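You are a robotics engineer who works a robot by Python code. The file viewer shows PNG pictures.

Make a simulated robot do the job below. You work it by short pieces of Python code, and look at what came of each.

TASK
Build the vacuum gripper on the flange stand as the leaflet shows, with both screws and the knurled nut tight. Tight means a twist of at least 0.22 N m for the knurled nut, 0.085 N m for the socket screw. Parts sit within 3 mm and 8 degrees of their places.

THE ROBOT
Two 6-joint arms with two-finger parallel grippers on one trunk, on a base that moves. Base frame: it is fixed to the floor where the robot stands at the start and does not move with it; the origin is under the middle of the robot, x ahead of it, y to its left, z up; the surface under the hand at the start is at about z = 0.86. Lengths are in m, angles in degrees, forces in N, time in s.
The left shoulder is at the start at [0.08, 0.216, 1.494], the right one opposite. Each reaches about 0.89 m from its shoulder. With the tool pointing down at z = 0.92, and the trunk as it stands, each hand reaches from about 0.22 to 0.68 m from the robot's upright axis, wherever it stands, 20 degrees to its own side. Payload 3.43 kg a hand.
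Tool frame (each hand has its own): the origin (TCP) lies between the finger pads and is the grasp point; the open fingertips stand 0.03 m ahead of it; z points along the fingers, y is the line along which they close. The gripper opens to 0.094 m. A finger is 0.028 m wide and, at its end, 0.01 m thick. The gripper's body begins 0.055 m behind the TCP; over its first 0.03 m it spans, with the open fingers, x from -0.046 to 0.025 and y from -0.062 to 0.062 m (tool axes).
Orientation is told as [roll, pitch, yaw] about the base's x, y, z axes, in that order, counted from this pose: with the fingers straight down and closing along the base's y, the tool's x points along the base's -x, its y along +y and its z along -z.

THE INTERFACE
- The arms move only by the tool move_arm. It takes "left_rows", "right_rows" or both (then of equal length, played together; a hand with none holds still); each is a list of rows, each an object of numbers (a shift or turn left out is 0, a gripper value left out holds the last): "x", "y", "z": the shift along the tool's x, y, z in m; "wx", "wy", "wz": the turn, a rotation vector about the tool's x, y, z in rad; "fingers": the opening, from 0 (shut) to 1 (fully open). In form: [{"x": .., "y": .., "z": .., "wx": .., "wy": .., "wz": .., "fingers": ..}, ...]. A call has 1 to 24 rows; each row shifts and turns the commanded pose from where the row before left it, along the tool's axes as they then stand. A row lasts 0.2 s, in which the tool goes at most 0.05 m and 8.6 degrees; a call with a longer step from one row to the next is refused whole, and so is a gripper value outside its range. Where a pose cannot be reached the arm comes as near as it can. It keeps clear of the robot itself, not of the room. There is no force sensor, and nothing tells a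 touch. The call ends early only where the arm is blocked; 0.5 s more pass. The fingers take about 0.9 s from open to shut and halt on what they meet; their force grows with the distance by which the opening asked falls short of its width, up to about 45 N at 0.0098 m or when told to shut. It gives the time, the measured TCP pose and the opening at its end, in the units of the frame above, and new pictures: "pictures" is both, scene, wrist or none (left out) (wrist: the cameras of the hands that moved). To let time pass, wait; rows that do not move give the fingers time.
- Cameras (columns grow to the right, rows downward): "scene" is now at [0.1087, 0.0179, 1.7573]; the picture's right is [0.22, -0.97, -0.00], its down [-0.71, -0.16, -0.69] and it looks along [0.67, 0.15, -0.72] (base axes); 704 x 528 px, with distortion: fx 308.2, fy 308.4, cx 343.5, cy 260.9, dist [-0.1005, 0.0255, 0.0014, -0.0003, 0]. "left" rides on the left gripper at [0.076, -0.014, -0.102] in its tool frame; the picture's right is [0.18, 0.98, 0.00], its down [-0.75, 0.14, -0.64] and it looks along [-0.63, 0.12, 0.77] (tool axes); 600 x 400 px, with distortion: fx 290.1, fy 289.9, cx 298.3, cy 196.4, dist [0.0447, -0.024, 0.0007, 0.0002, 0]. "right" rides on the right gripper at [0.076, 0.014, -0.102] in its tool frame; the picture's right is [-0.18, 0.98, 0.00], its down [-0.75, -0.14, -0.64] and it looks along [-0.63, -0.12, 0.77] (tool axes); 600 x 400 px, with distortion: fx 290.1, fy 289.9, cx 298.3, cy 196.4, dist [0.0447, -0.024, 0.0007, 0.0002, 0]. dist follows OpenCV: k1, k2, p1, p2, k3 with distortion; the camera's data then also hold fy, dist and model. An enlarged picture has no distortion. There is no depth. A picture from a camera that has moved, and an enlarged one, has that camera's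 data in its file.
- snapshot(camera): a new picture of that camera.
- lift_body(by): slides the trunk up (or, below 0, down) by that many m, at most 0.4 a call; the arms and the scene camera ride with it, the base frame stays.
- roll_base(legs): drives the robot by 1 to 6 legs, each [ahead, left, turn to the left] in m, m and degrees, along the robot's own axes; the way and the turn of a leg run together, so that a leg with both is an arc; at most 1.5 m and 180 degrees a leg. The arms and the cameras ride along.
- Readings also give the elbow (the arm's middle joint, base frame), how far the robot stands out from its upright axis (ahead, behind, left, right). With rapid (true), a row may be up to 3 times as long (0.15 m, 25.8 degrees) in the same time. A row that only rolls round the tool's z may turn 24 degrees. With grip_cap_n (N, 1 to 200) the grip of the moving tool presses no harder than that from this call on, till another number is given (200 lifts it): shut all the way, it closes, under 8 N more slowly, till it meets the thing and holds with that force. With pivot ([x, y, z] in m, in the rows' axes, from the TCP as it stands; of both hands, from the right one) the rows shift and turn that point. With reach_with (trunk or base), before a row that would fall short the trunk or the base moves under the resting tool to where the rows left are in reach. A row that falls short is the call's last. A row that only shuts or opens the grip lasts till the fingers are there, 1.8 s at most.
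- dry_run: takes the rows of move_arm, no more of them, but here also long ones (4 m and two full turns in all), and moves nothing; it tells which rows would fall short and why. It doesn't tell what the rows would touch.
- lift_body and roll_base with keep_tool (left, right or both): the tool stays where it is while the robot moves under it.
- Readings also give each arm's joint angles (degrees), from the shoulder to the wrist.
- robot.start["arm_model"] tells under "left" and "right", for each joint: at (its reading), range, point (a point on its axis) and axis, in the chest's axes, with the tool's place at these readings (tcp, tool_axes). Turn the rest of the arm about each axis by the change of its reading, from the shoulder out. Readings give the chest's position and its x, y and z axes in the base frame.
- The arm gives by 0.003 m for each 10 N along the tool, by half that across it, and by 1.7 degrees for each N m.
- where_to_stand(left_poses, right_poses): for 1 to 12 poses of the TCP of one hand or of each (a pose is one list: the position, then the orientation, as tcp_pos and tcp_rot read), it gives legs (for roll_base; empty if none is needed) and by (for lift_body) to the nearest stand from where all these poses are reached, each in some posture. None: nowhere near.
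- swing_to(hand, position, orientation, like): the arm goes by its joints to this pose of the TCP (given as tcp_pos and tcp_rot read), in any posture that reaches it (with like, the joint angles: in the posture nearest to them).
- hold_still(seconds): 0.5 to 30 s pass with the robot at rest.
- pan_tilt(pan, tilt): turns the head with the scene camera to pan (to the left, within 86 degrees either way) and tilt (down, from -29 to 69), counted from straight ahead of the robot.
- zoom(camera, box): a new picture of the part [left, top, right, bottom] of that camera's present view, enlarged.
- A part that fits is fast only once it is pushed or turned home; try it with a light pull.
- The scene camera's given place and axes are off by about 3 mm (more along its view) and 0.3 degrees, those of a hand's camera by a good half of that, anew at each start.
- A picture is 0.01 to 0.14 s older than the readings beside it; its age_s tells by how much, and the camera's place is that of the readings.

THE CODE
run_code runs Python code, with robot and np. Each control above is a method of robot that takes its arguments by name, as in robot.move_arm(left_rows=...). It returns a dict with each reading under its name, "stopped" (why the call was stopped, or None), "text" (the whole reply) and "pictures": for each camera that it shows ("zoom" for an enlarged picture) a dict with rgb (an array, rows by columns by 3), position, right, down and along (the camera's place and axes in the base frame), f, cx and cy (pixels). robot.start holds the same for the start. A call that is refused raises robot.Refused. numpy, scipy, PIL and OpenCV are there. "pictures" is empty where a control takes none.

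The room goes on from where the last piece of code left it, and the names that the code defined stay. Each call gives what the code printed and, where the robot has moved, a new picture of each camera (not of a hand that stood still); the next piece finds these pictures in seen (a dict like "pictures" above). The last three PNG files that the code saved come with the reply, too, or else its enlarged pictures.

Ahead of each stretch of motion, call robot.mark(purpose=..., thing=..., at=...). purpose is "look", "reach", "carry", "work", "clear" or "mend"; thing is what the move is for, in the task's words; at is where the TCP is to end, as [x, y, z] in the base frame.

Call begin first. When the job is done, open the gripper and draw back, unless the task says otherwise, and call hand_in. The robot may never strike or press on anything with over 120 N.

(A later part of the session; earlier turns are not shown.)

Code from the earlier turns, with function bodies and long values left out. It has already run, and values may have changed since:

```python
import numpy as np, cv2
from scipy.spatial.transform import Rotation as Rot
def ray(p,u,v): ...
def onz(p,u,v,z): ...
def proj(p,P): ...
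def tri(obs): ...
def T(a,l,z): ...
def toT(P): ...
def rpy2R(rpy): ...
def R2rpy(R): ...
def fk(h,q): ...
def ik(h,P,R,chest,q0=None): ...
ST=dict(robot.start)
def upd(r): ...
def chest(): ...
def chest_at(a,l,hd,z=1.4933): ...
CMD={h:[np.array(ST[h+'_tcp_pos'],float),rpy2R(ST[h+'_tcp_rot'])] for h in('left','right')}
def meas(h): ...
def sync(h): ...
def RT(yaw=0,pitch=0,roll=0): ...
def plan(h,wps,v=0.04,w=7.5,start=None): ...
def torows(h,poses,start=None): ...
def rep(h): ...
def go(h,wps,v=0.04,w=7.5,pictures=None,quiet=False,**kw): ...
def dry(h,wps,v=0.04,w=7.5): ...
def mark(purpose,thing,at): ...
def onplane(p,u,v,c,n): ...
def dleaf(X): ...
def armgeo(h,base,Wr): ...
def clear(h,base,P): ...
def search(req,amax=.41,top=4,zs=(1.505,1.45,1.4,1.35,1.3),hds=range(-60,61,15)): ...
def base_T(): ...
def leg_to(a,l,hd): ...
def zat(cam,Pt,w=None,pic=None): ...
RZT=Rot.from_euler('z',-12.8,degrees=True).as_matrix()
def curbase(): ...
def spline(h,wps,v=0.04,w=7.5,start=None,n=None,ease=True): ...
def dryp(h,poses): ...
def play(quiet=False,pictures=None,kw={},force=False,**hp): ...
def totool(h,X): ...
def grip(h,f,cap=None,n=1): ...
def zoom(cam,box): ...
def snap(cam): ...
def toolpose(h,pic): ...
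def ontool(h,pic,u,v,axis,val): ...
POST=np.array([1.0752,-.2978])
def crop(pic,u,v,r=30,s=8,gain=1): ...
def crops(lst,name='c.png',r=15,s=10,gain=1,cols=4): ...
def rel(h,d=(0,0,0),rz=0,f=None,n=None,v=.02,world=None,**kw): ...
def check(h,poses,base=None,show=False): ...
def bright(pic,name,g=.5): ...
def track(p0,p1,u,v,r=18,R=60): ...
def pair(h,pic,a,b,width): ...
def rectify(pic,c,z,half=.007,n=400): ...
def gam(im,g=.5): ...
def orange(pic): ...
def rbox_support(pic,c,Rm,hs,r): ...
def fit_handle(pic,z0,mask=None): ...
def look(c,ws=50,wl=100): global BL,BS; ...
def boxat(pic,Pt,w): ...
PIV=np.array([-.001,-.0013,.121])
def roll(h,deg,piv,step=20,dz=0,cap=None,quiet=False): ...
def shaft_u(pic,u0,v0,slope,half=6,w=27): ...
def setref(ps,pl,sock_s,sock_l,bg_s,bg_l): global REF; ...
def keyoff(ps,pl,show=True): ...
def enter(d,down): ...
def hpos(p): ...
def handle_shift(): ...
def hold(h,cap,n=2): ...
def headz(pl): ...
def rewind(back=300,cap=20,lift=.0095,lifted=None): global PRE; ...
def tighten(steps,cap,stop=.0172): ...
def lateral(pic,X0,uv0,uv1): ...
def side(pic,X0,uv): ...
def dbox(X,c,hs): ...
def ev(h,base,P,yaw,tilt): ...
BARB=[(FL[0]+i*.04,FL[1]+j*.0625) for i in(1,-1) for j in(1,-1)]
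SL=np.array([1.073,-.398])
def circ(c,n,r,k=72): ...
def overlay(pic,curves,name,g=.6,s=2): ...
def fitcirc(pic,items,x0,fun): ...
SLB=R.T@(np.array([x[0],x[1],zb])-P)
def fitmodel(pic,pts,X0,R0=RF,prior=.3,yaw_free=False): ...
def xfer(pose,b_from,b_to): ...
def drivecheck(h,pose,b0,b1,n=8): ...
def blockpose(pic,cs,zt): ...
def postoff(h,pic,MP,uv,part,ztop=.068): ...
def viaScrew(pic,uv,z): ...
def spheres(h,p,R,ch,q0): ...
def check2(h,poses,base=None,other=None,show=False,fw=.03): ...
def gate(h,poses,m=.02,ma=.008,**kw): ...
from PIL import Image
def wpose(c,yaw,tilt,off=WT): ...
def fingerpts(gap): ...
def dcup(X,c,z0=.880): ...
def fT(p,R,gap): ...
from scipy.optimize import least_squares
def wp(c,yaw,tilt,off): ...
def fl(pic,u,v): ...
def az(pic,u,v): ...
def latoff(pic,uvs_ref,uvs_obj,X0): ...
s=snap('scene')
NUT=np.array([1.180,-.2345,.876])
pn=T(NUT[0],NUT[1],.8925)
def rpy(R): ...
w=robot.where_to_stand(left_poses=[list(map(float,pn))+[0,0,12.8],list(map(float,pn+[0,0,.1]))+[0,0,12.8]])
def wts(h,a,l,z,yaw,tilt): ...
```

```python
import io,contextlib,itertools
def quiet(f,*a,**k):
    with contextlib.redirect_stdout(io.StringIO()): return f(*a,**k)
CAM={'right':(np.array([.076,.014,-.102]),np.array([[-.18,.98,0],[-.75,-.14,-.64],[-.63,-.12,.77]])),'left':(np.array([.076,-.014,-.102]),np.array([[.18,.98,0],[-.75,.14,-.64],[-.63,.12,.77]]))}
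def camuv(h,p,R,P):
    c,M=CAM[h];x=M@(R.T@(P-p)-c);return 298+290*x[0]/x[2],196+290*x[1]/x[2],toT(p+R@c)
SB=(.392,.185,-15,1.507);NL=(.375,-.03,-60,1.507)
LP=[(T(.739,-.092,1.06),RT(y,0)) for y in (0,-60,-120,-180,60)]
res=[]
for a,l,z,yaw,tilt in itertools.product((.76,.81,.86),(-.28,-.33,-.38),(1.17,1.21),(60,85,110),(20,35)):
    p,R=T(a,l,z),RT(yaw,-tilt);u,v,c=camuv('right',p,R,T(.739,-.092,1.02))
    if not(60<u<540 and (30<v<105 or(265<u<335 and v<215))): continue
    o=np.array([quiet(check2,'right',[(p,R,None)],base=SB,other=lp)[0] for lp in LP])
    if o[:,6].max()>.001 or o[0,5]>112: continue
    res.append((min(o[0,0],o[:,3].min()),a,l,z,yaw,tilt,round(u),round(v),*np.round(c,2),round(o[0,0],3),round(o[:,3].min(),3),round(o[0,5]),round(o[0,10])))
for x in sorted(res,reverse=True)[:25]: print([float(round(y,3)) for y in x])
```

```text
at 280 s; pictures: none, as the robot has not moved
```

```python
res=[]
for a,l,z,yaw,tilt in itertools.product((.76,.82,.88),(-.28,-.34,-.40),(1.13,1.18),(30,55,80,105),(20,35,50)):
    p,R=T(a,l,z),RT(yaw,-tilt);u,v,c=camuv('right',p,R,T(.739,-.092,1.02))
    if not(40<u<560 and (20<v<115 or(260<u<340 and v<215) or (v<215 and(u<170 or u>420)))): continue
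    o=np.array([quiet(check2,'right',[(p,R,None)],base=SB,other=lp)[0] for lp in LP])
    res.append((min(o[0,0],o[:,3].min()),a,l,z,yaw,tilt,round(u),round(v),*np.round(c,2),round(o[0,0],3),round(o[:,3].min(),3),round(o[0,5]),round(o[0,10]),o[0,6]))
print(len(res))
for x in sorted([x for x in res if x[-1]<.002],reverse=True)[:30]: print([float(round(y,3)) for y in x])
```

```text
116
[0.128, 0.88, -0.4, 1.18, 80.0, 35.0, 447.0, 114.0, 0.85, -0.52, 1.22, 0.134, 0.128, 115.0, -118.0, 0.0]
[0.106, 0.88, -0.4, 1.13, 80.0, 35.0, 456.0, 146.0, 0.85, -0.52, 1.17, 0.106, 0.138, 104.0, -125.0, 0.0]
[0.099, 0.88, -0.34, 1.13, 80.0, 50.0, 466.0, 70.0, 0.84, -0.46, 1.14, 0.099, 0.112, 113.0, -119.0, 0.0]
[0.099, 0.88, -0.28, 1.13, 105.0, 50.0, 381.0, 85.0, 0.9, -0.41, 1.14, 0.125, 0.099, 115.0, -139.0, 0.0]
[0.09, 0.88, -0.4, 1.13, 80.0, 20.0, 464.0, 202.0, 0.85, -0.5, 1.2, 0.113, 0.09, 110.0, -118.0, 0.0]
[0.071, 0.76, -0.28, 1.18, 30.0, 50.0, 544.0, -101.0, 0.64, -0.33, 1.19, 0.073, 0.071, 109.0, -59.0, 0.0]
[0.068, 0.82, -0.34, 1.13, 105.0, 50.0, 320.0, 107.0, 0.84, -0.47, 1.14, 0.068, 0.148, 114.0, -149.0, 0.002]
[0.06, 0.82, -0.4, 1.13, 55.0, 20.0, 531.0, 166.0, 0.75, -0.48, 1.2, 0.06, 0.076, 115.0, -95.0, 0.001]
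[0.044, 0.82, -0.4, 1.13, 80.0, 50.0, 406.0, 98.0, 0.78, -0.52, 1.14, 0.044, 0.158, 114.0, -128.0, 0.0]
[0.038, 0.76, -0.28, 1.13, 30.0, 35.0, 533.0, 34.0, 0.65, -0.33, 1.17, 0.038, 0.043, 111.0, -63.0, 0.0]
[0.027, 0.82, -0.4, 1.13, 55.0, 35.0, 527.0, 112.0, 0.74, -0.49, 1.17, 0.027, 0.096, 114.0, -95.0, 0.0]
[0.023, 0.76, -0.28, 1.13, 30.0, 50.0, 555.0, -24.0, 0.64, -0.33, 1.14, 0.023, 0.048, 104.0, -67.0, 0.0]
[-0.004, 0.82, -0.28, 1.13, 55.0, 50.0, 524.0, 8.0, 0.74, -0.38, 1.14, -0.004, 0.064, 113.0, -83.0, 0.0]
[-0.004, 0.82, -0.34, 1.13, 55.0, 50.0, 529.0, 34.0, 0.74, -0.44, 1.14, -0.004, 0.081, 114.0, -89.0, 0.0]
[-0.005, 0.82, -0.4, 1.13, 55.0, 50.0, 533.0, 53.0, 0.74, -0.5, 1.14, -0.005, 0.113, 112.0, -98.0, 0.0]
at 280 s; pictures: none, as the robot has not moved
```

```python
PARK=(T(.783,-.352,1.217),RT(-40,-35))
def leg_between(b0,b1):
    d=np.array(b1[:2])-np.array(b0[:2]);t=b1[2]-b0[2];ang=np.radians(b0[2]+t/2);c,s=np.cos(ang),np.sin(ang);k=1 if abs(t)<1e-3 else np.radians(t/2)/np.sin(np.radians(t/2))
    return [float(k*(c*d[0]+s*d[1])),float(k*(-s*d[0]+c*d[1])),float(t)]
b0=curbase();BM=(.378,.08,-37,1.507)
KEEP=(T(1.02,.02,1.08),RT(0,-12))
for b in [b0,(.39,.13,-26,1.507),BM,(.38,.025,-48,1.507),NL]:
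    pr=xfer(PARK,b0,b)
    print(np.round(b,3),toT(pr[0]));check2('right',[pr],base=b,other=KEEP);check2('left',[(*KEEP,None)],base=b,other=pr[:2])
for z in (1.33,1.31,1.29):
    b=(*NL[:3],z);pr=xfer(PARK,b0,b);print(z,toT(pr[0]));check2('right',[pr],base=b,other=KEEP)
    check2('left',[(T(1.18,-.2345,zz),RT(0,0),None) for zz in (.93,.8925)],base=b,other=pr[:2],show=True)
check2('left',[(T(1.17,-.23,zz),RT(0,0),None) for zz in (1.13,1.15)],base=NL,other=pr[:2],show=True)
```

```text
[  0.395   0.186 -14.662   1.507] [ 0.783 -0.352  1.217]
right 1 leaf 0.112@0 asm 0.163@0 key 0.295 arm 0.279@0 low 1.106 j6 105@0 err 0.0000 j1 26..26 j4max 125 j7 -0..-0
left 1 leaf 0.325@0 asm 0.170@0 key 0.447 arm 0.279@0 low 1.129 j6 93@0 err 0.0000 j1 -23..-23 j4max 64 j7 37..37
[  0.39    0.13  -26.      1.507] [ 0.6651 -0.4735  1.2168]
right 1 leaf 0.130@0 asm 0.221@0 key 0.304 arm 0.311@0 low 1.106 j6 105@0 err 0.0000 j1 26..26 j4max 125 j7 -0..-0
left 1 leaf 0.325@0 asm 0.170@0 key 0.447 arm 0.311@0 low 1.129 j6 102@0 err 0.0000 j1 -7..-7 j4max 86 j7 31..31
[  0.378   0.08  -37.      1.507] [ 0.5329 -0.5649  1.2168]
right 1 leaf 0.198@0 asm 0.297@0 key 0.376 arm 0.311@0 low 1.106 j6 105@0 err 0.0000 j1 26..26 j4max 125 j7 -0..-0
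left 1 leaf 0.325@0 asm 0.158@0 key 0.447 arm 0.311@0 low 1.113 j6 105@0 err 0.0000 j1 13..13 j4max 99 j7 23..23
[  0.38    0.025 -48.      1.507] [ 0.409  -0.6376  1.2168]
right 1 leaf 0.291@0 asm 0.365@0 key 0.467 arm 0.311@0 low 1.106 j6 105@0 err 0.0000 j1 26..26 j4max 125 j7 -0..-0
left 1 leaf 0.302@0 asm 0.109@0 key 0.447 arm 0.311@0 low 1.097 j6 108@0 err 0.0000 j1 35..35 j4max 109 j7 12..12
[  0.375  -0.03  -60.      1.507] [ 0.2656 -0.6842  1.2168]
right 1 leaf 0.373@0 asm 0.440@0 key 0.574 arm 0.311@0 low 1.106 j6 105@0 err 0.0000 j1 26..26 j4max 125 j7 -0..-0
left 1 leaf 0.227@0 asm 0.071@0 key 0.447 arm 0.311@0 low 1.092 j6 108@0 err 0.0000 j1 62..62 j4max 113 j7 -2..-2
1.33 [ 0.2656 -0.6842  1.0398]
right 1 leaf 0.289@0 asm 0.414@0 key 0.531 arm 0.311@0 low 0.929 j6 105@0 err 0.0000 j1 26..26 j4max 125 j7 -0..-0
left 2 leaf 0.165@0 asm 0.085@0 key 0.284 arm 0.311@0 low 0.946 j6 97@0 err 0.0000 j1 37..37 j4max 45 j7 23..23
[[ 0.165  0.085  0.288  0.311  0.983 96.574  0.    37.18  44.73  -0.005
  22.82 ]
 [ 0.167  0.09   0.284  0.311  0.946 89.02   0.    37.18  36.336 -0.005
  22.82 ]]
1.31 [ 0.2656 -0.6842  1.0198]
right 1 leaf 0.282@0 asm 0.413@0 key 0.528 arm 0.311@0 low 0.909 j6 105@0 err 0.0000 j1 26..26 j4max 125 j7 -0..-0
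left 2 leaf 0.161@0 asm 0.070@1 key 0.284 arm 0.311@0 low 0.946 j6 100@0 err 0.0000 j1 37..37 j4max 48 j7 23..23
[[  0.161   0.07    0.288   0.311   0.983 100.004   0.     37.179  47.996
   -0.005  22.82 ]
 [  0.161   0.07    0.284   0.311   0.946  93.281   0.     37.18   41.274
   -0.005  22.82 ]]
1.29 [ 0.2656 -0.6842  0.9998]
right 1 leaf 0.276@0 asm 0.411@0 key 0.526 arm 0.311@0 low 0.889 j6 105@0 err 0.0000 j1 26..26 j4max 125 j7 -0..-0
left 2 leaf 0.159@1 asm 0.051@1 key 0.284 arm 0.311@0 low 0.946 j6 103@0 err 0.0000 j1 37..37 j4max 51 j7 23..23
[[  0.159   0.055   0.288   0.311   0.983 103.163   0.     37.179  50.704
   -0.005  22.82 ]
 [  0.159   0.051   0.284   0.311   0.946  97.02    0.     37.18   45.174
   -0.005  22.82 ]]
left 2 leaf 0.231@0 asm 0.227@0 key 0.366 arm 0.311@1 low 1.183 j6 106@1 err 0.0000 j1 37..37 j4max 56 j7 23..23
[[  0.231   0.227   0.366   0.311   1.183 103.116   0.     37.204  53.806
   -0.005  22.795]
 [  0.234   0.231   0.378   0.311   1.203 106.123   0.     37.204  56.167
   -0.005  22.795]]
at 280 s; pictures: none, as the robot has not moved
```

```python
mark('clear','washer',PARK[0])
grip('right',.40)
zr=zoom('right',[235,65,355,165]);Image.fromarray(gam(zr['rgb'],.55)).save('a.png')
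zl=zat('left',(.739,-.092,1.025),w=70);Image.fromarray(gam(zl['rgb'][::-1,::-1],.7)).save('b.png')
```

```text
right t 280.3 T [ 0.7343 -0.0897  1.0421] rot [0.2, -35.2, -17.4] gap 0.0374 err mm [-1.3  0.3  0.5] deg [ 0.1 -0.2 -0.1] q [-18.1, -21.8, 0.0, 128.1, -19.1, -76.6, 33.2] chest z 1.5072
at 280 s; pictures: scene, right, a.png, b.png
```

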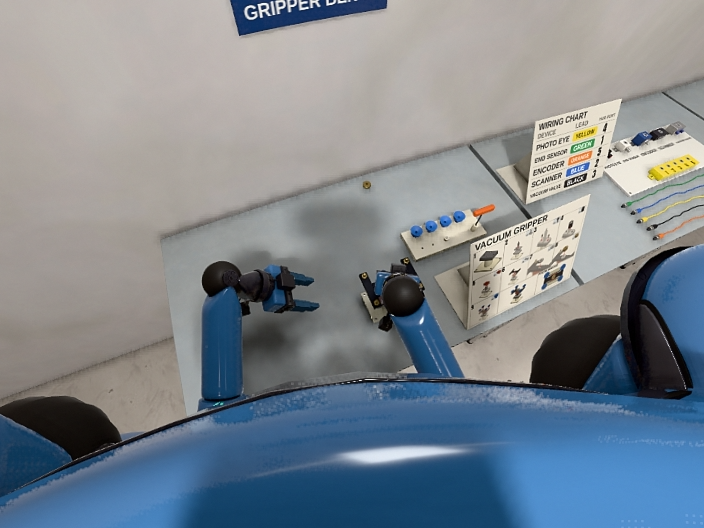

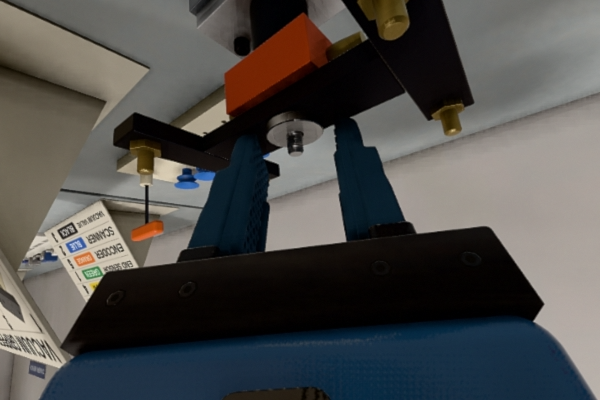

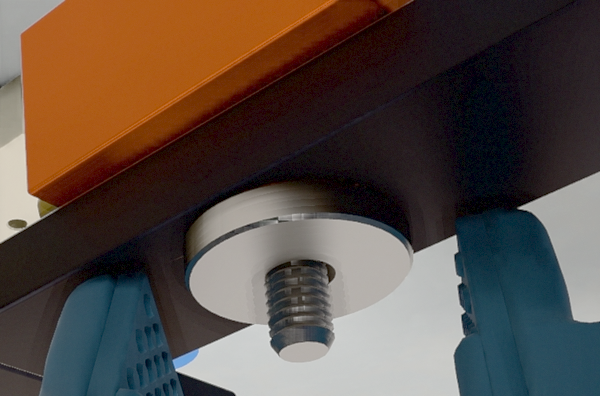

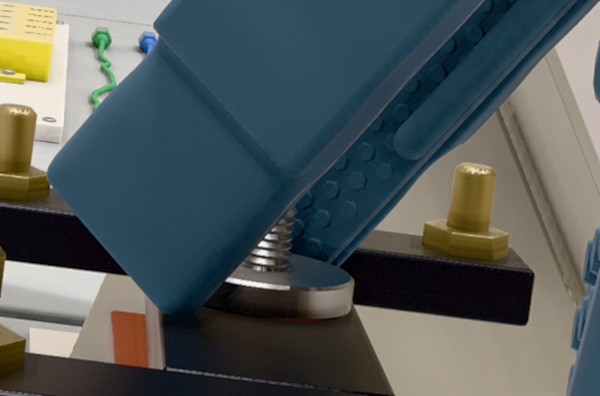

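```python
ZB={}
for i,b in enumerate(BARB):
    ZB[i]=(zat('right',(b[0],b[1],1.018),w=100),zat('left',(b[0],b[1],1.018),w=60))
p,R=CMD['right']
N=13
pr=spline('right',[dict(p=p+T(-.004,.002,.04),R=R),dict(p=T(.75,-.2,1.17),R=RT(-34,-35)),dict(p=PARK[0],R=PARK[1],f=.55)],v=.04,n=N)
pl=spline('left',[dict(p=T(.88,.11,1.078),R=RT(-58,-33),f=.55),dict(p=KEEP[0],R=KEEP[1],f=.55)],v=.04,w=8)
N=max(len(pl),len(pr))
pr=spline('right',[dict(p=p+T(-.004,.002,.04),R=R),dict(p=T(.75,-.2,1.17),R=RT(-34,-35)),dict(p=PARK[0],R=PARK[1],f=.55)],v=.04,n=N)
pl=spline('left',[dict(p=T(.88,.11,1.078),R=RT(-58,-33),f=.55),dict(p=KEEP[0],R=KEEP[1],f=.55)],v=.04,w=8,n=N)
print(len(pl),len(pr))
gate('right',pr);gate('left',pl)
mark('reach','knurled nut',pn)
r=play(left=pl,right=pr,pictures='both')
zs=zat('scene',(.739,-.092,1.0),w=110);Image.fromarray(gam(zs['rgb'],.7)).save('a.png')
```

```text
15 15
right 15 leaf 0.098@8 asm 0.066@0 key 0.295 arm 0.128@0 low 1.077 j6 105@12 err 0.0000 j1 -18..26 j4max 141 j7 -0..32
left 15 leaf 0.325@14 asm 0.152@8 key 0.447 arm 0.128@4 low 1.064 j6 94@0 err 0.0000 j1 -23..-6 j4max 119 j7 -66..37
left t 284.4 T [1.0176 0.0185 1.0808] rot [0.0, -12.0, 12.6] gap 0.0518 err mm [-2.4 -1.5  0.8] deg [ 0.  -0.  -0.2] q [-23.7, 38.4, 0.0, 64.7, -7.4, -93.5, 37.1] chest z 1.5072  
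right t 284.4 T [ 0.7834 -0.3525  1.2184] rot [0.1, -35.1, -27.2] gap 0.0515 err mm [ 0.4 -0.5  1.4] deg [ 0.  -0.1  0.1] q [25.5, 14.8, 0.0, 125.5, 0.1, -105.1, -0.1] chest z 1.5072
at 284 s; pictures: scene, right, left, a.png
```

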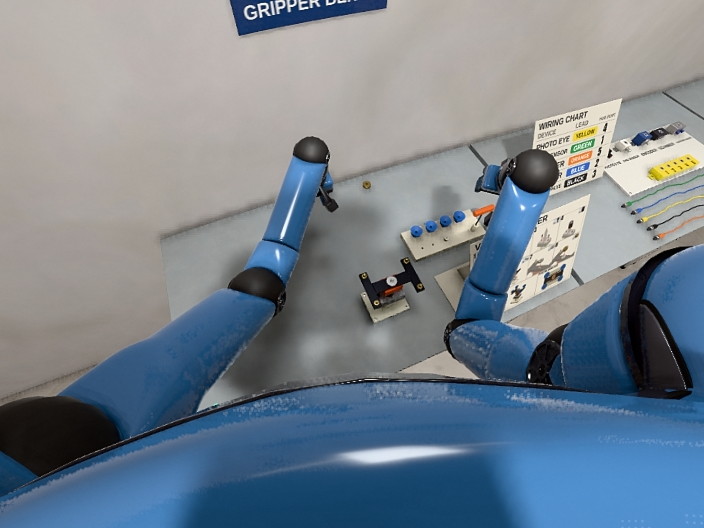

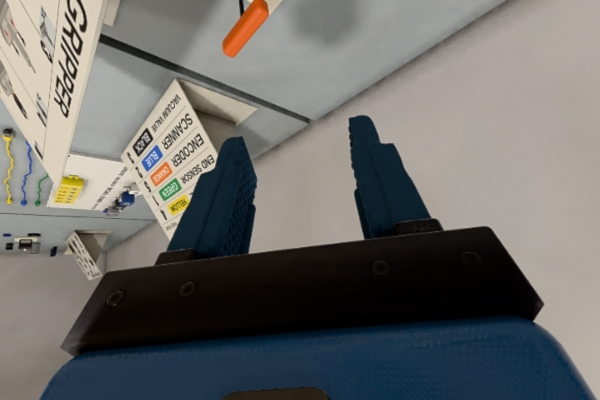

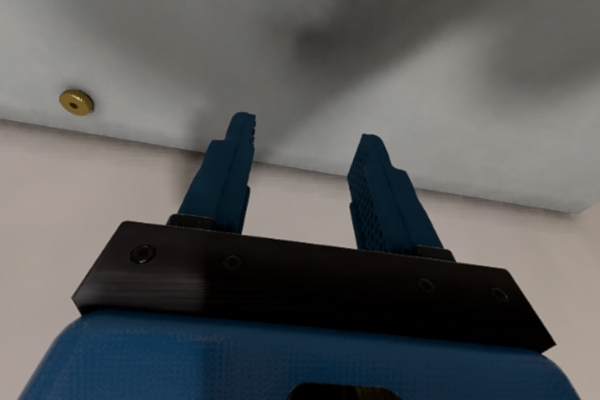

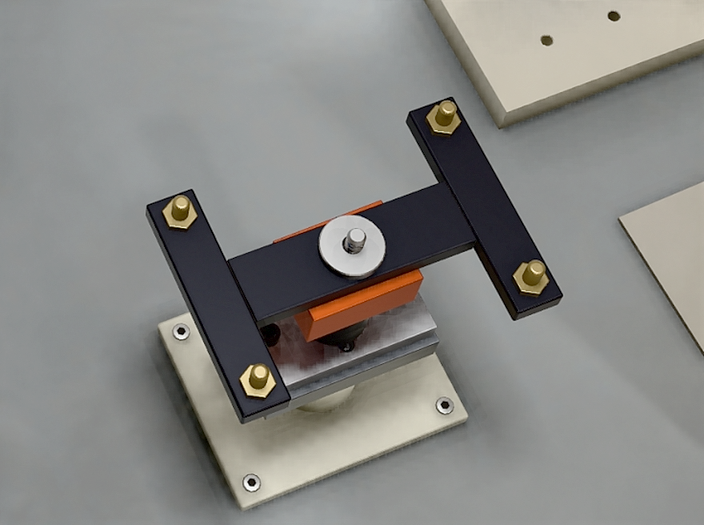

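```python
S_W=zs
b0=curbase()
legs=[leg_between(b0,BM),leg_between(BM,NL)];print(legs)
r=upd(robot.roll_base(legs=legs,keep_tool='left'))
print(r['stopped'],r['text'][:700]);print(curbase())
sync('left');sync('right');rep('left');rep('right')
```

```text
[[0.030612435589130196, -0.10286566894656268, -22.33188545973588], [0.08093962648913336, -0.07564193120649382, -23.0]]
None time: 292.1
left_tcp_pos: [0.9897, 0.2351, 1.0816]
left_tcp_rot: [0.3, -11.8, 12.0]
left_finger_gap: 0.0518
left_joint angles: [61.5, 7.3, 0.0, 113.2, 0.2, -108.7, -1.5]
left_elbow: [0.6637, 0.1593, 1.1488]
right_tcp_pos: [0.4007, -0.6079, 1.2193]
right_tcp_rot: [0.0, -35.3, -73.2]
right_finger_gap: 0.0515
right_joint angles: [25.5, 14.8, 0.0, 125.5, 0.1, -105.1, -0.1]
right_elbow: [0.3019, -0.2732, 1.1668]
trunk travel left (down, up): [-0.839, 0.001]
robot x, y, heading: [0.3696, 0.0529, -47.9]
stands out: [0.553, 0.384, 0.618, 0.466]
chest position: [0.371, 0.054, 1.5073]
chest axes: [[0.6698, -0.7425, -0.0002], [0.7425, 0.6698, 0.0003], [0.0, -0.0003, 1.0]]
head pan, tilt: [-8.1, 62.0]
(np.float64(0.37374402931881523), np.float64(-0.029536427484321948), np.float64(-60.746774645570085), np.float64(1.5073))
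left t 292.1 T [1.0172 0.01   1.0816] rot [0.3, -11.8, 12.0] gap 0.0518 err mm [0. 0. 0.] deg [0. 0. 0.] q [61.5, 7.3, 0.0, 113.2, 0.2, -108.7, -1.5] chest z 1.5073  
right t 292.1 T [ 0.2561 -0.6816  1.2193] rot [0.0, -35.3, -73.2] gap 0.0515 err mm [0. 0. 0.] deg [0. 0. 0.] q [25.5, 14.8, 0.0, 125.5, 0.1, -105.1, -0.1] chest z 1.5073
at 292 s; pictures: scene, right, left
```

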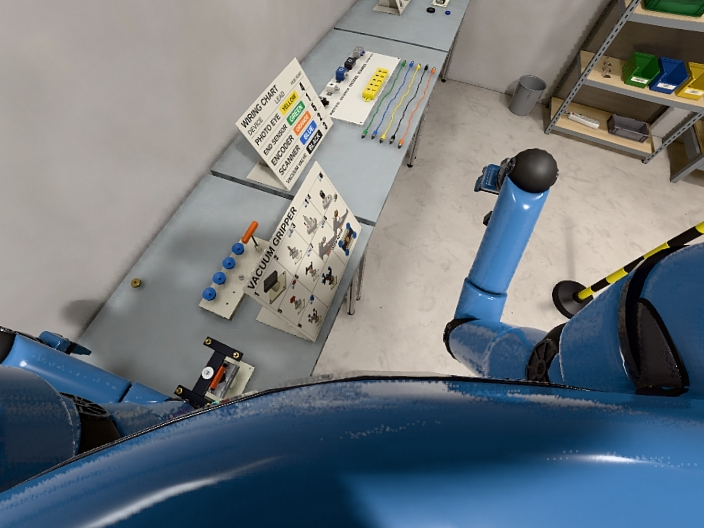

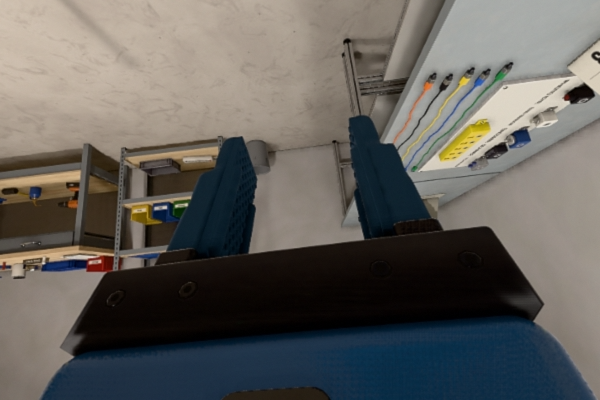

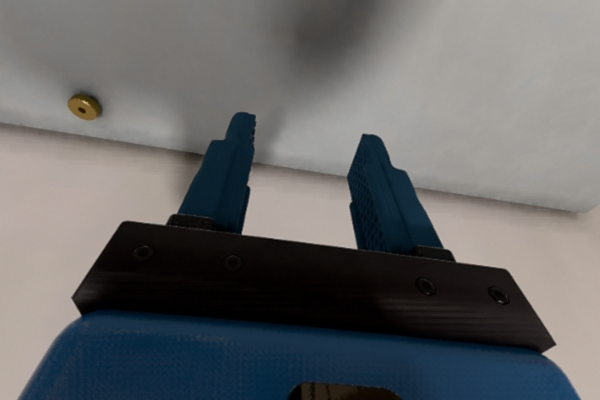

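```python
s=seen['scene'];print('post foot',toT(onz(s,570,298,0)))
zs=zat('scene',NUT,w=50);zl=zat('left',NUT,w=80)
Image.fromarray(zs['rgb']).save('a.png');Image.fromarray(gam(zl['rgb'],.7)).save('b.png')
print(proj(zs,T(*NUT)),proj(zl,T(*NUT)))
```

```text
post foot [-0.6921 -1.256   0.    ]
[361.8704 259.8145] [297.4527 197.949 ]
at 292 s; pictures: a.png, b.png
```

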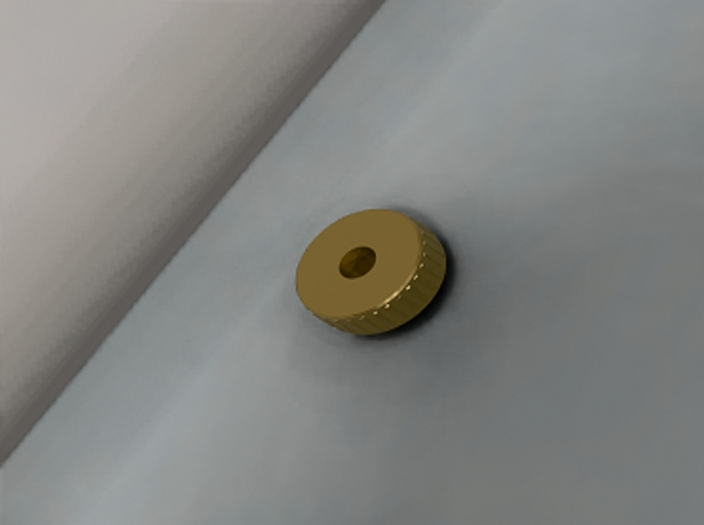

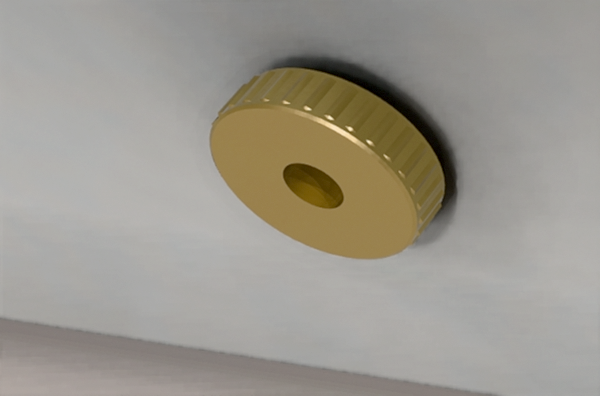

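```python
print(toT(onz(zs,357.5,262,.876)),toT(onz(zl,313,186,.876)))
ps=spline('left',[dict(p=T(1.10,-.13,1.11),R=RT(0,-5),f=.5),dict(p=T(1.172,-.2335,1.125),R=RT(0,0),f=.5)],v=.042)
gate('left',ps)
r=play(left=ps)
r=upd(robot.lift_body(by=-.19));print(r['stopped']);sync('left');sync('right');rep('left');rep('right')
zl=zat('left',NUT,w=130);Image.fromarray(gam(zl['rgb'],.7)).save('b.png')
zs=zat('scene',(1.18,-.2345,.98),w=200);Image.fromarray(gam(zs['rgb'],.8)).save('a.png')
```

```text
[ 1.1806 -0.2336  0.876 ] [ 1.1769 -0.2309  0.876 ]
left 8 leaf 0.192@4 asm 0.073@0 key 0.361 arm 0.311@7 low 1.097 j6 113@2 err 0.0000 j1 38..58 j4max 111 j7 2..23
left t 294.3 T [ 1.1728 -0.2333  1.1256] rot [-0.2, 0.0, 12.7] gap 0.0465 err mm [0.8 0.2 0.6] deg [-0.2 -0.  -0.1] q [38.0, 50.2, 0.0, 51.5, 0.2, -101.7, 22.7] chest z 1.5074  
None
left t 297.2 T [ 1.1739 -0.2348  0.9383] rot [-0.2, 0.0, 12.7] gap 0.0465 err mm [0. 0. 0.] deg [0. 0. 0.] q [38.0, 50.2, 0.0, 51.5, 0.2, -101.7, 22.7] chest z 1.3176  
right t 297.2 T [ 0.2571 -0.6813  1.0296] rot [0.0, -35.3, -73.2] gap 0.0515 err mm [0. 0. 0.] deg [0. 0. 0.] q [25.4, 14.9, 0.0, 125.5, 0.1, -105.1, -0.1] chest z 1.3176
at 297 s; pictures: scene, right, left, b.png, a.png
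```

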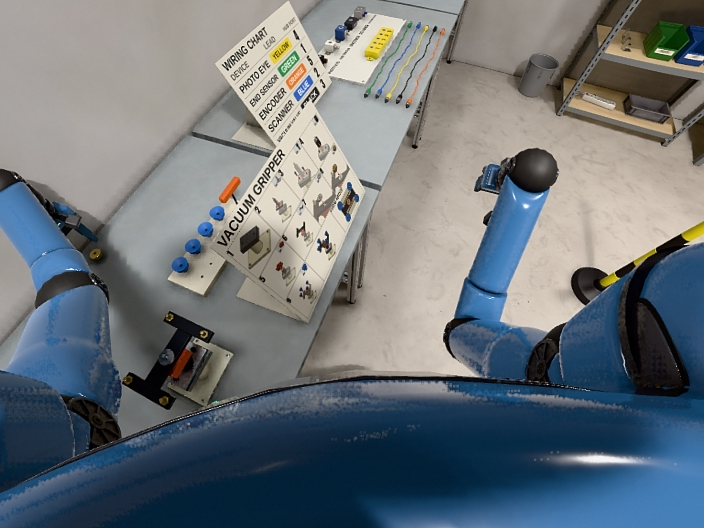

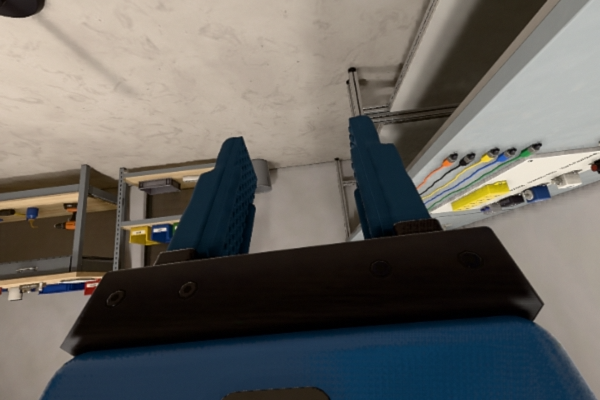

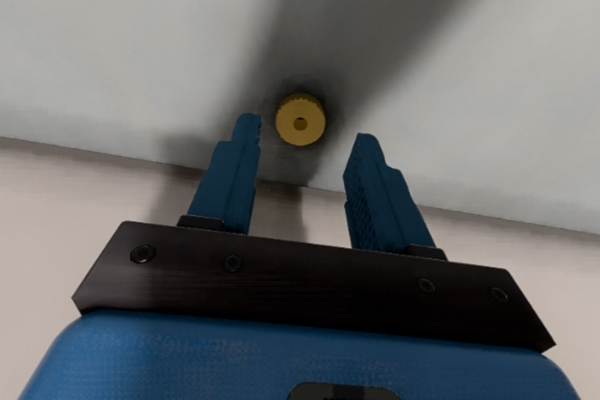

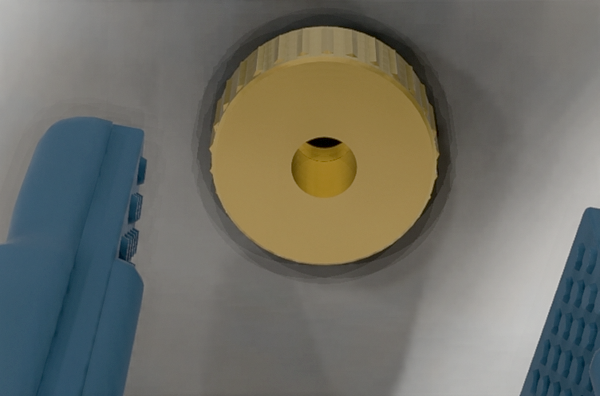

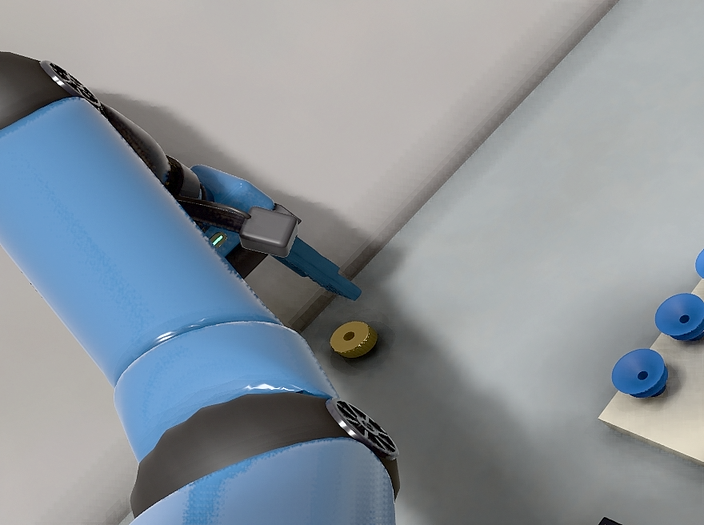

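```python
c=onz(zl,324,167.5,.876);p,R=toolpose('left',zl);print(toT(c),R.T@(c-p))
print('dia',np.linalg.norm(onz(zl,211,158,.8755)-onz(zl,438,168,.8755)),'hole',np.linalg.norm(onz(zl,291.5,166,.876)-onz(zl,356.5,169,.876)))
zf=zoom('left',[320,115,420,182]);Image.fromarray(gam(zf['rgb'],.55)).save('a.png')
zf2=zoom('left',[200,95,300,162]);Image.fromarray(gam(zf2['rgb'],.55)).save('b.png')
print(PIV if 'PIV' in globals() else None)
```

```text
[ 1.1751 -0.2319  0.876 ] [-0.0018  0.0021  0.0612]
dia 0.030215558741827544 hole 0.008646810000395624
[-0.001  -0.0013  0.121 ]
at 297 s; pictures: a.png, b.png
```

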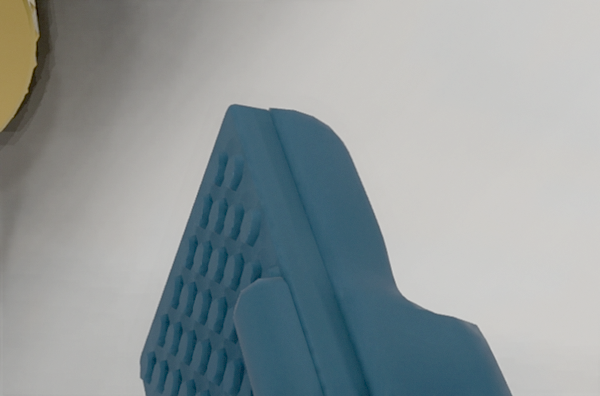

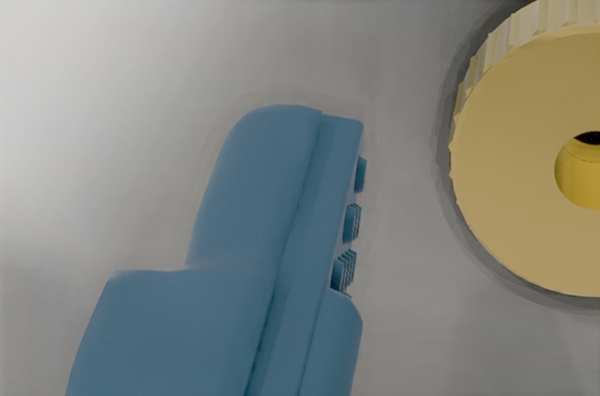

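```python
for z in (.028,.029,.03,.031):
    a=ontool('left',zf,232,104,2,z);b=ontool('left',zf,140,360,2,z);c_=ontool('left',zf2,363,122,2,z)
    print(z,a,b,c_,'mid x %.4f width %.4f mid y %.4f span %.4f'%((a[0]+b[0])/2,a[0]-b[0],(a[1]+c_[1])/2,a[1]-c_[1]))
```

```text
0.028 [0.0148 0.0277 0.028 ] [-0.012   0.0276  0.028 ] [ 0.0147 -0.0204  0.028 ] mid x 0.0014 width 0.0268 mid y 0.0037 span 0.0481
0.029 [0.0143 0.028  0.029 ] [-0.0127  0.0279  0.029 ] [ 0.0142 -0.0204  0.029 ] mid x 0.0008 width 0.0270 mid y 0.0038 span 0.0484
0.03 [0.0138 0.0284 0.03  ] [-0.0134  0.0282  0.03  ] [ 0.0138 -0.0205  0.03  ] mid x 0.0002 width 0.0272 mid y 0.0040 span 0.0488
0.031 [0.0133 0.0287 0.031 ] [-0.0141  0.0285  0.031 ] [ 0.0133 -0.0205  0.031 ] mid x -0.0004 width 0.0274 mid y 0.0041 span 0.0492
at 297 s; pictures: none, as the robot has not moved
```

```python
p,R=CMD['left']
Rn=RT(0,0)
p1=p+R@np.array([-.002,-.0022,0]);p1[2]=.8945
ps=spline('left',[dict(p=p1+np.array([0,0,.02]),R=Rn),dict(p=p1,R=Rn)],v=.018)
gate('left',ps)
r=play(left=ps)
zl=zoom('left',[235,95,385,195]);Image.fromarray(gam(zl['rgb'],.65)).save('a.png')
zs=zat('scene',NUT,w=60);Image.fromarray(gam(zs['rgb'],.8)).save('b.png')
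```

```text
left 4 leaf 0.159@1 asm 0.069@0 key 0.280 arm 0.311@2 low 0.948 j6 100@0 err 0.0000 j1 38..38 j4max 49 j7 23..23
left t 298.5 T [ 1.1744 -0.2344  0.8913] rot [-0.2, 0.1, 12.7] gap 0.0465 err mm [-1.5  2.6 -3.2] deg [-0.2  0.1 -0.1] q [38.0, 50.2, 0.0, 43.6, 0.2, -93.8, 22.7] chest z 1.3176
at 298 s; pictures: scene, left, a.png, b.png
```

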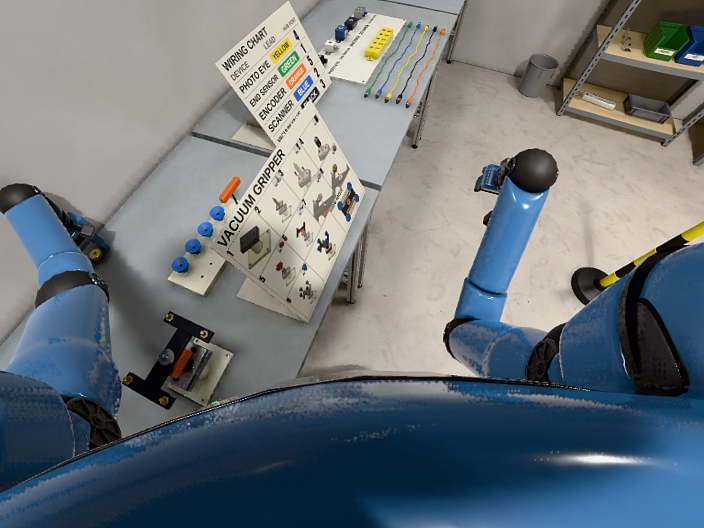

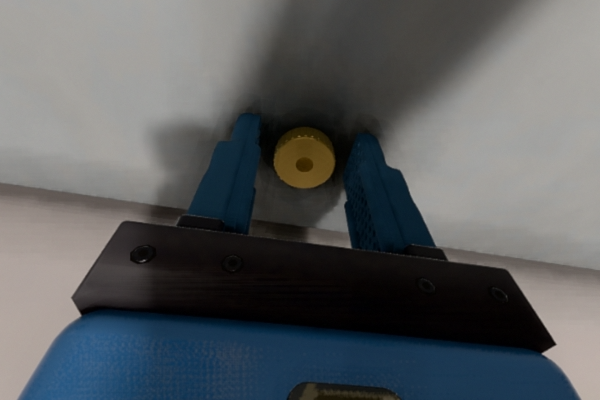

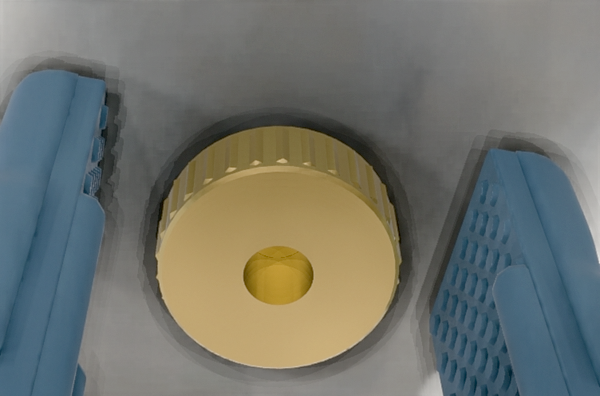

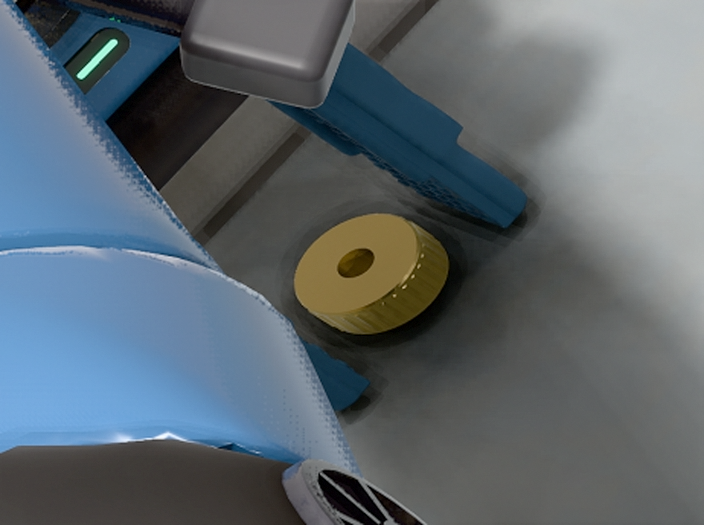

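```python
def nutfit(pic,rim,hole,r=.015,rh=.0043,h='left'):
    "nut's top centre in the tool frame from points of its top outline"
    def res(x):
        o=[np.linalg.norm(ontool(h,pic,u,v,2,x[2]+.0007)[:2]-x[:2])-r for u,v in rim]
        o+=[np.linalg.norm(ontool(h,pic,u,v,2,x[2])[:2]-x[:2])-rh for u,v in hole]
        return np.array(o)*1e3
    f=least_squares(res,[0,.004,.016]);return f.x,np.round(f.fun,2)
hole=[(243.5,275),(313.5,276),(278,246),(278,305)]
rim=[(278,368),(219,354),(340,351),(158,275),(398,275),(278,166)]
print(nutfit(zl,rim,hole))
c=onz(zl,278.5,275.5,.876);p,R=toolpose('left',zl);print(toT(c),R.T@(c-p))
```

```text
(array([-0.0023,  0.004 ,  0.0182]), array([ 0.15, -0.1 , -0.15,  0.06,  0.03, -0.08,  0.04,  0.09,  0.1 ,
        0.09]))
[ 1.1744 -0.2305  0.876 ] [-0.0021  0.004   0.018 ]
at 298 s; pictures: none, as the robot has not moved
```

```python
p,R=CMD['left']
r=play(left=[(p+R@np.array([-.0022,0,0]),R,None)])
grip('left',0,cap=20)
zl=zoom('left',[235,95,385,195]);Image.fromarray(gam(zl['rgb'],.65)).save('a.png')
```

```text
left t 299.0 T [ 1.1772 -0.2361  0.8919] rot [-0.2, 0.1, 12.7] gap 0.0465 err mm [-0.9  0.9 -2.6] deg [-0.2  0.1 -0.1] q [38.0, 51.0, 0.0, 41.9, 0.2, -92.9, 22.7] chest z 1.3176  
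left t 300.5 T [ 1.1777 -0.236   0.8922] rot [-0.1, 0.3, 12.7] gap 0.0294 err mm [-0.4  1.  -2.3] deg [-0.2  0.3 -0.1] q [38.0, 51.3, 0.0, 41.5, 0.1, -92.9, 22.7] chest z 1.3176
at 301 s; pictures: scene, left, a.png
```

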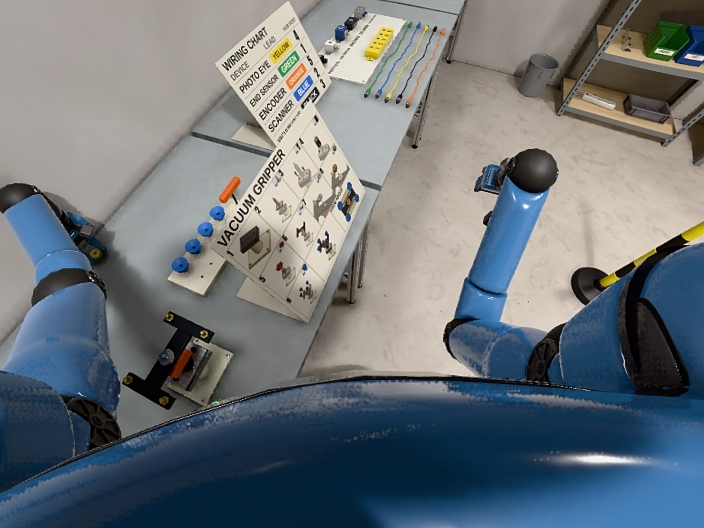

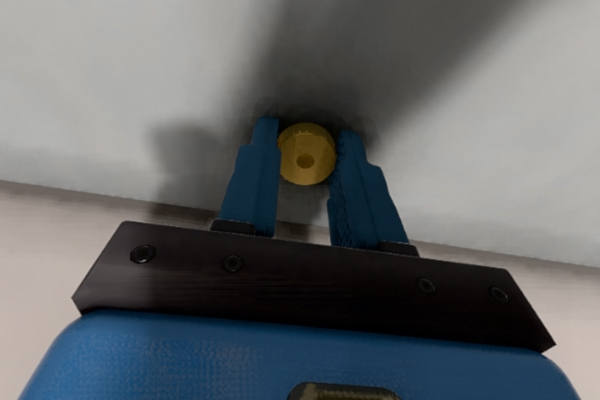

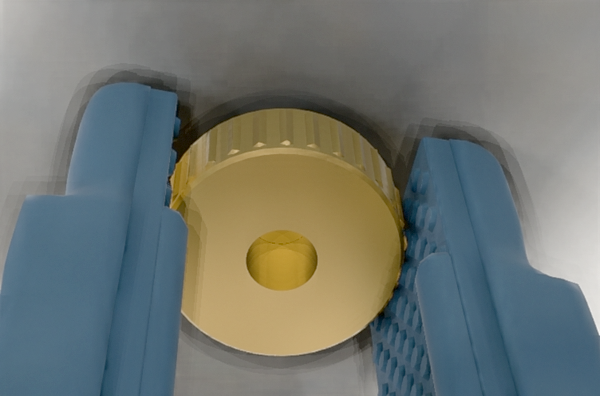

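```python
print(nutfit(zl,[(283,355),(220,339),(345,341),(403,260),(283,147)],[(246.5,260),(317.5,261),(282,230),(282,291)]))
mark('carry','knurled nut',T(.739,-.092,1.058))
r=upd(robot.lift_body(by=.189));print(r['stopped']);sync('left');sync('right');rep('left');rep('right')
zl=zoom('left',[235,95,385,195]);Image.fromarray(gam(zl['rgb'],.65)).save('a.png')
```

```text
(array([0.0006, 0.0039, 0.0172]), array([ 0.05, -0.28,  0.24, -0.15,  0.02,  0.11, -0.02,  0.12,  0.12]))
None
left t 303.4 T [ 1.1765 -0.2365  1.0817] rot [-0.1, 0.3, 12.7] gap 0.0294 err mm [0. 0. 0.] deg [0. 0. 0.] q [38.0, 51.2, 0.0, 42.2, 0.2, -93.5, 22.7] chest z 1.5026  
right t 303.4 T [ 0.2561 -0.6806  1.2178] rot [-0.1, -35.3, -73.2] gap 0.0515 err mm [0. 0. 0.] deg [0. 0. 0.] q [25.5, 15.1, 0.0, 125.7, 0.1, -105.6, -0.1] chest z 1.5026
at 303 s; pictures: scene, right, left, a.png
```

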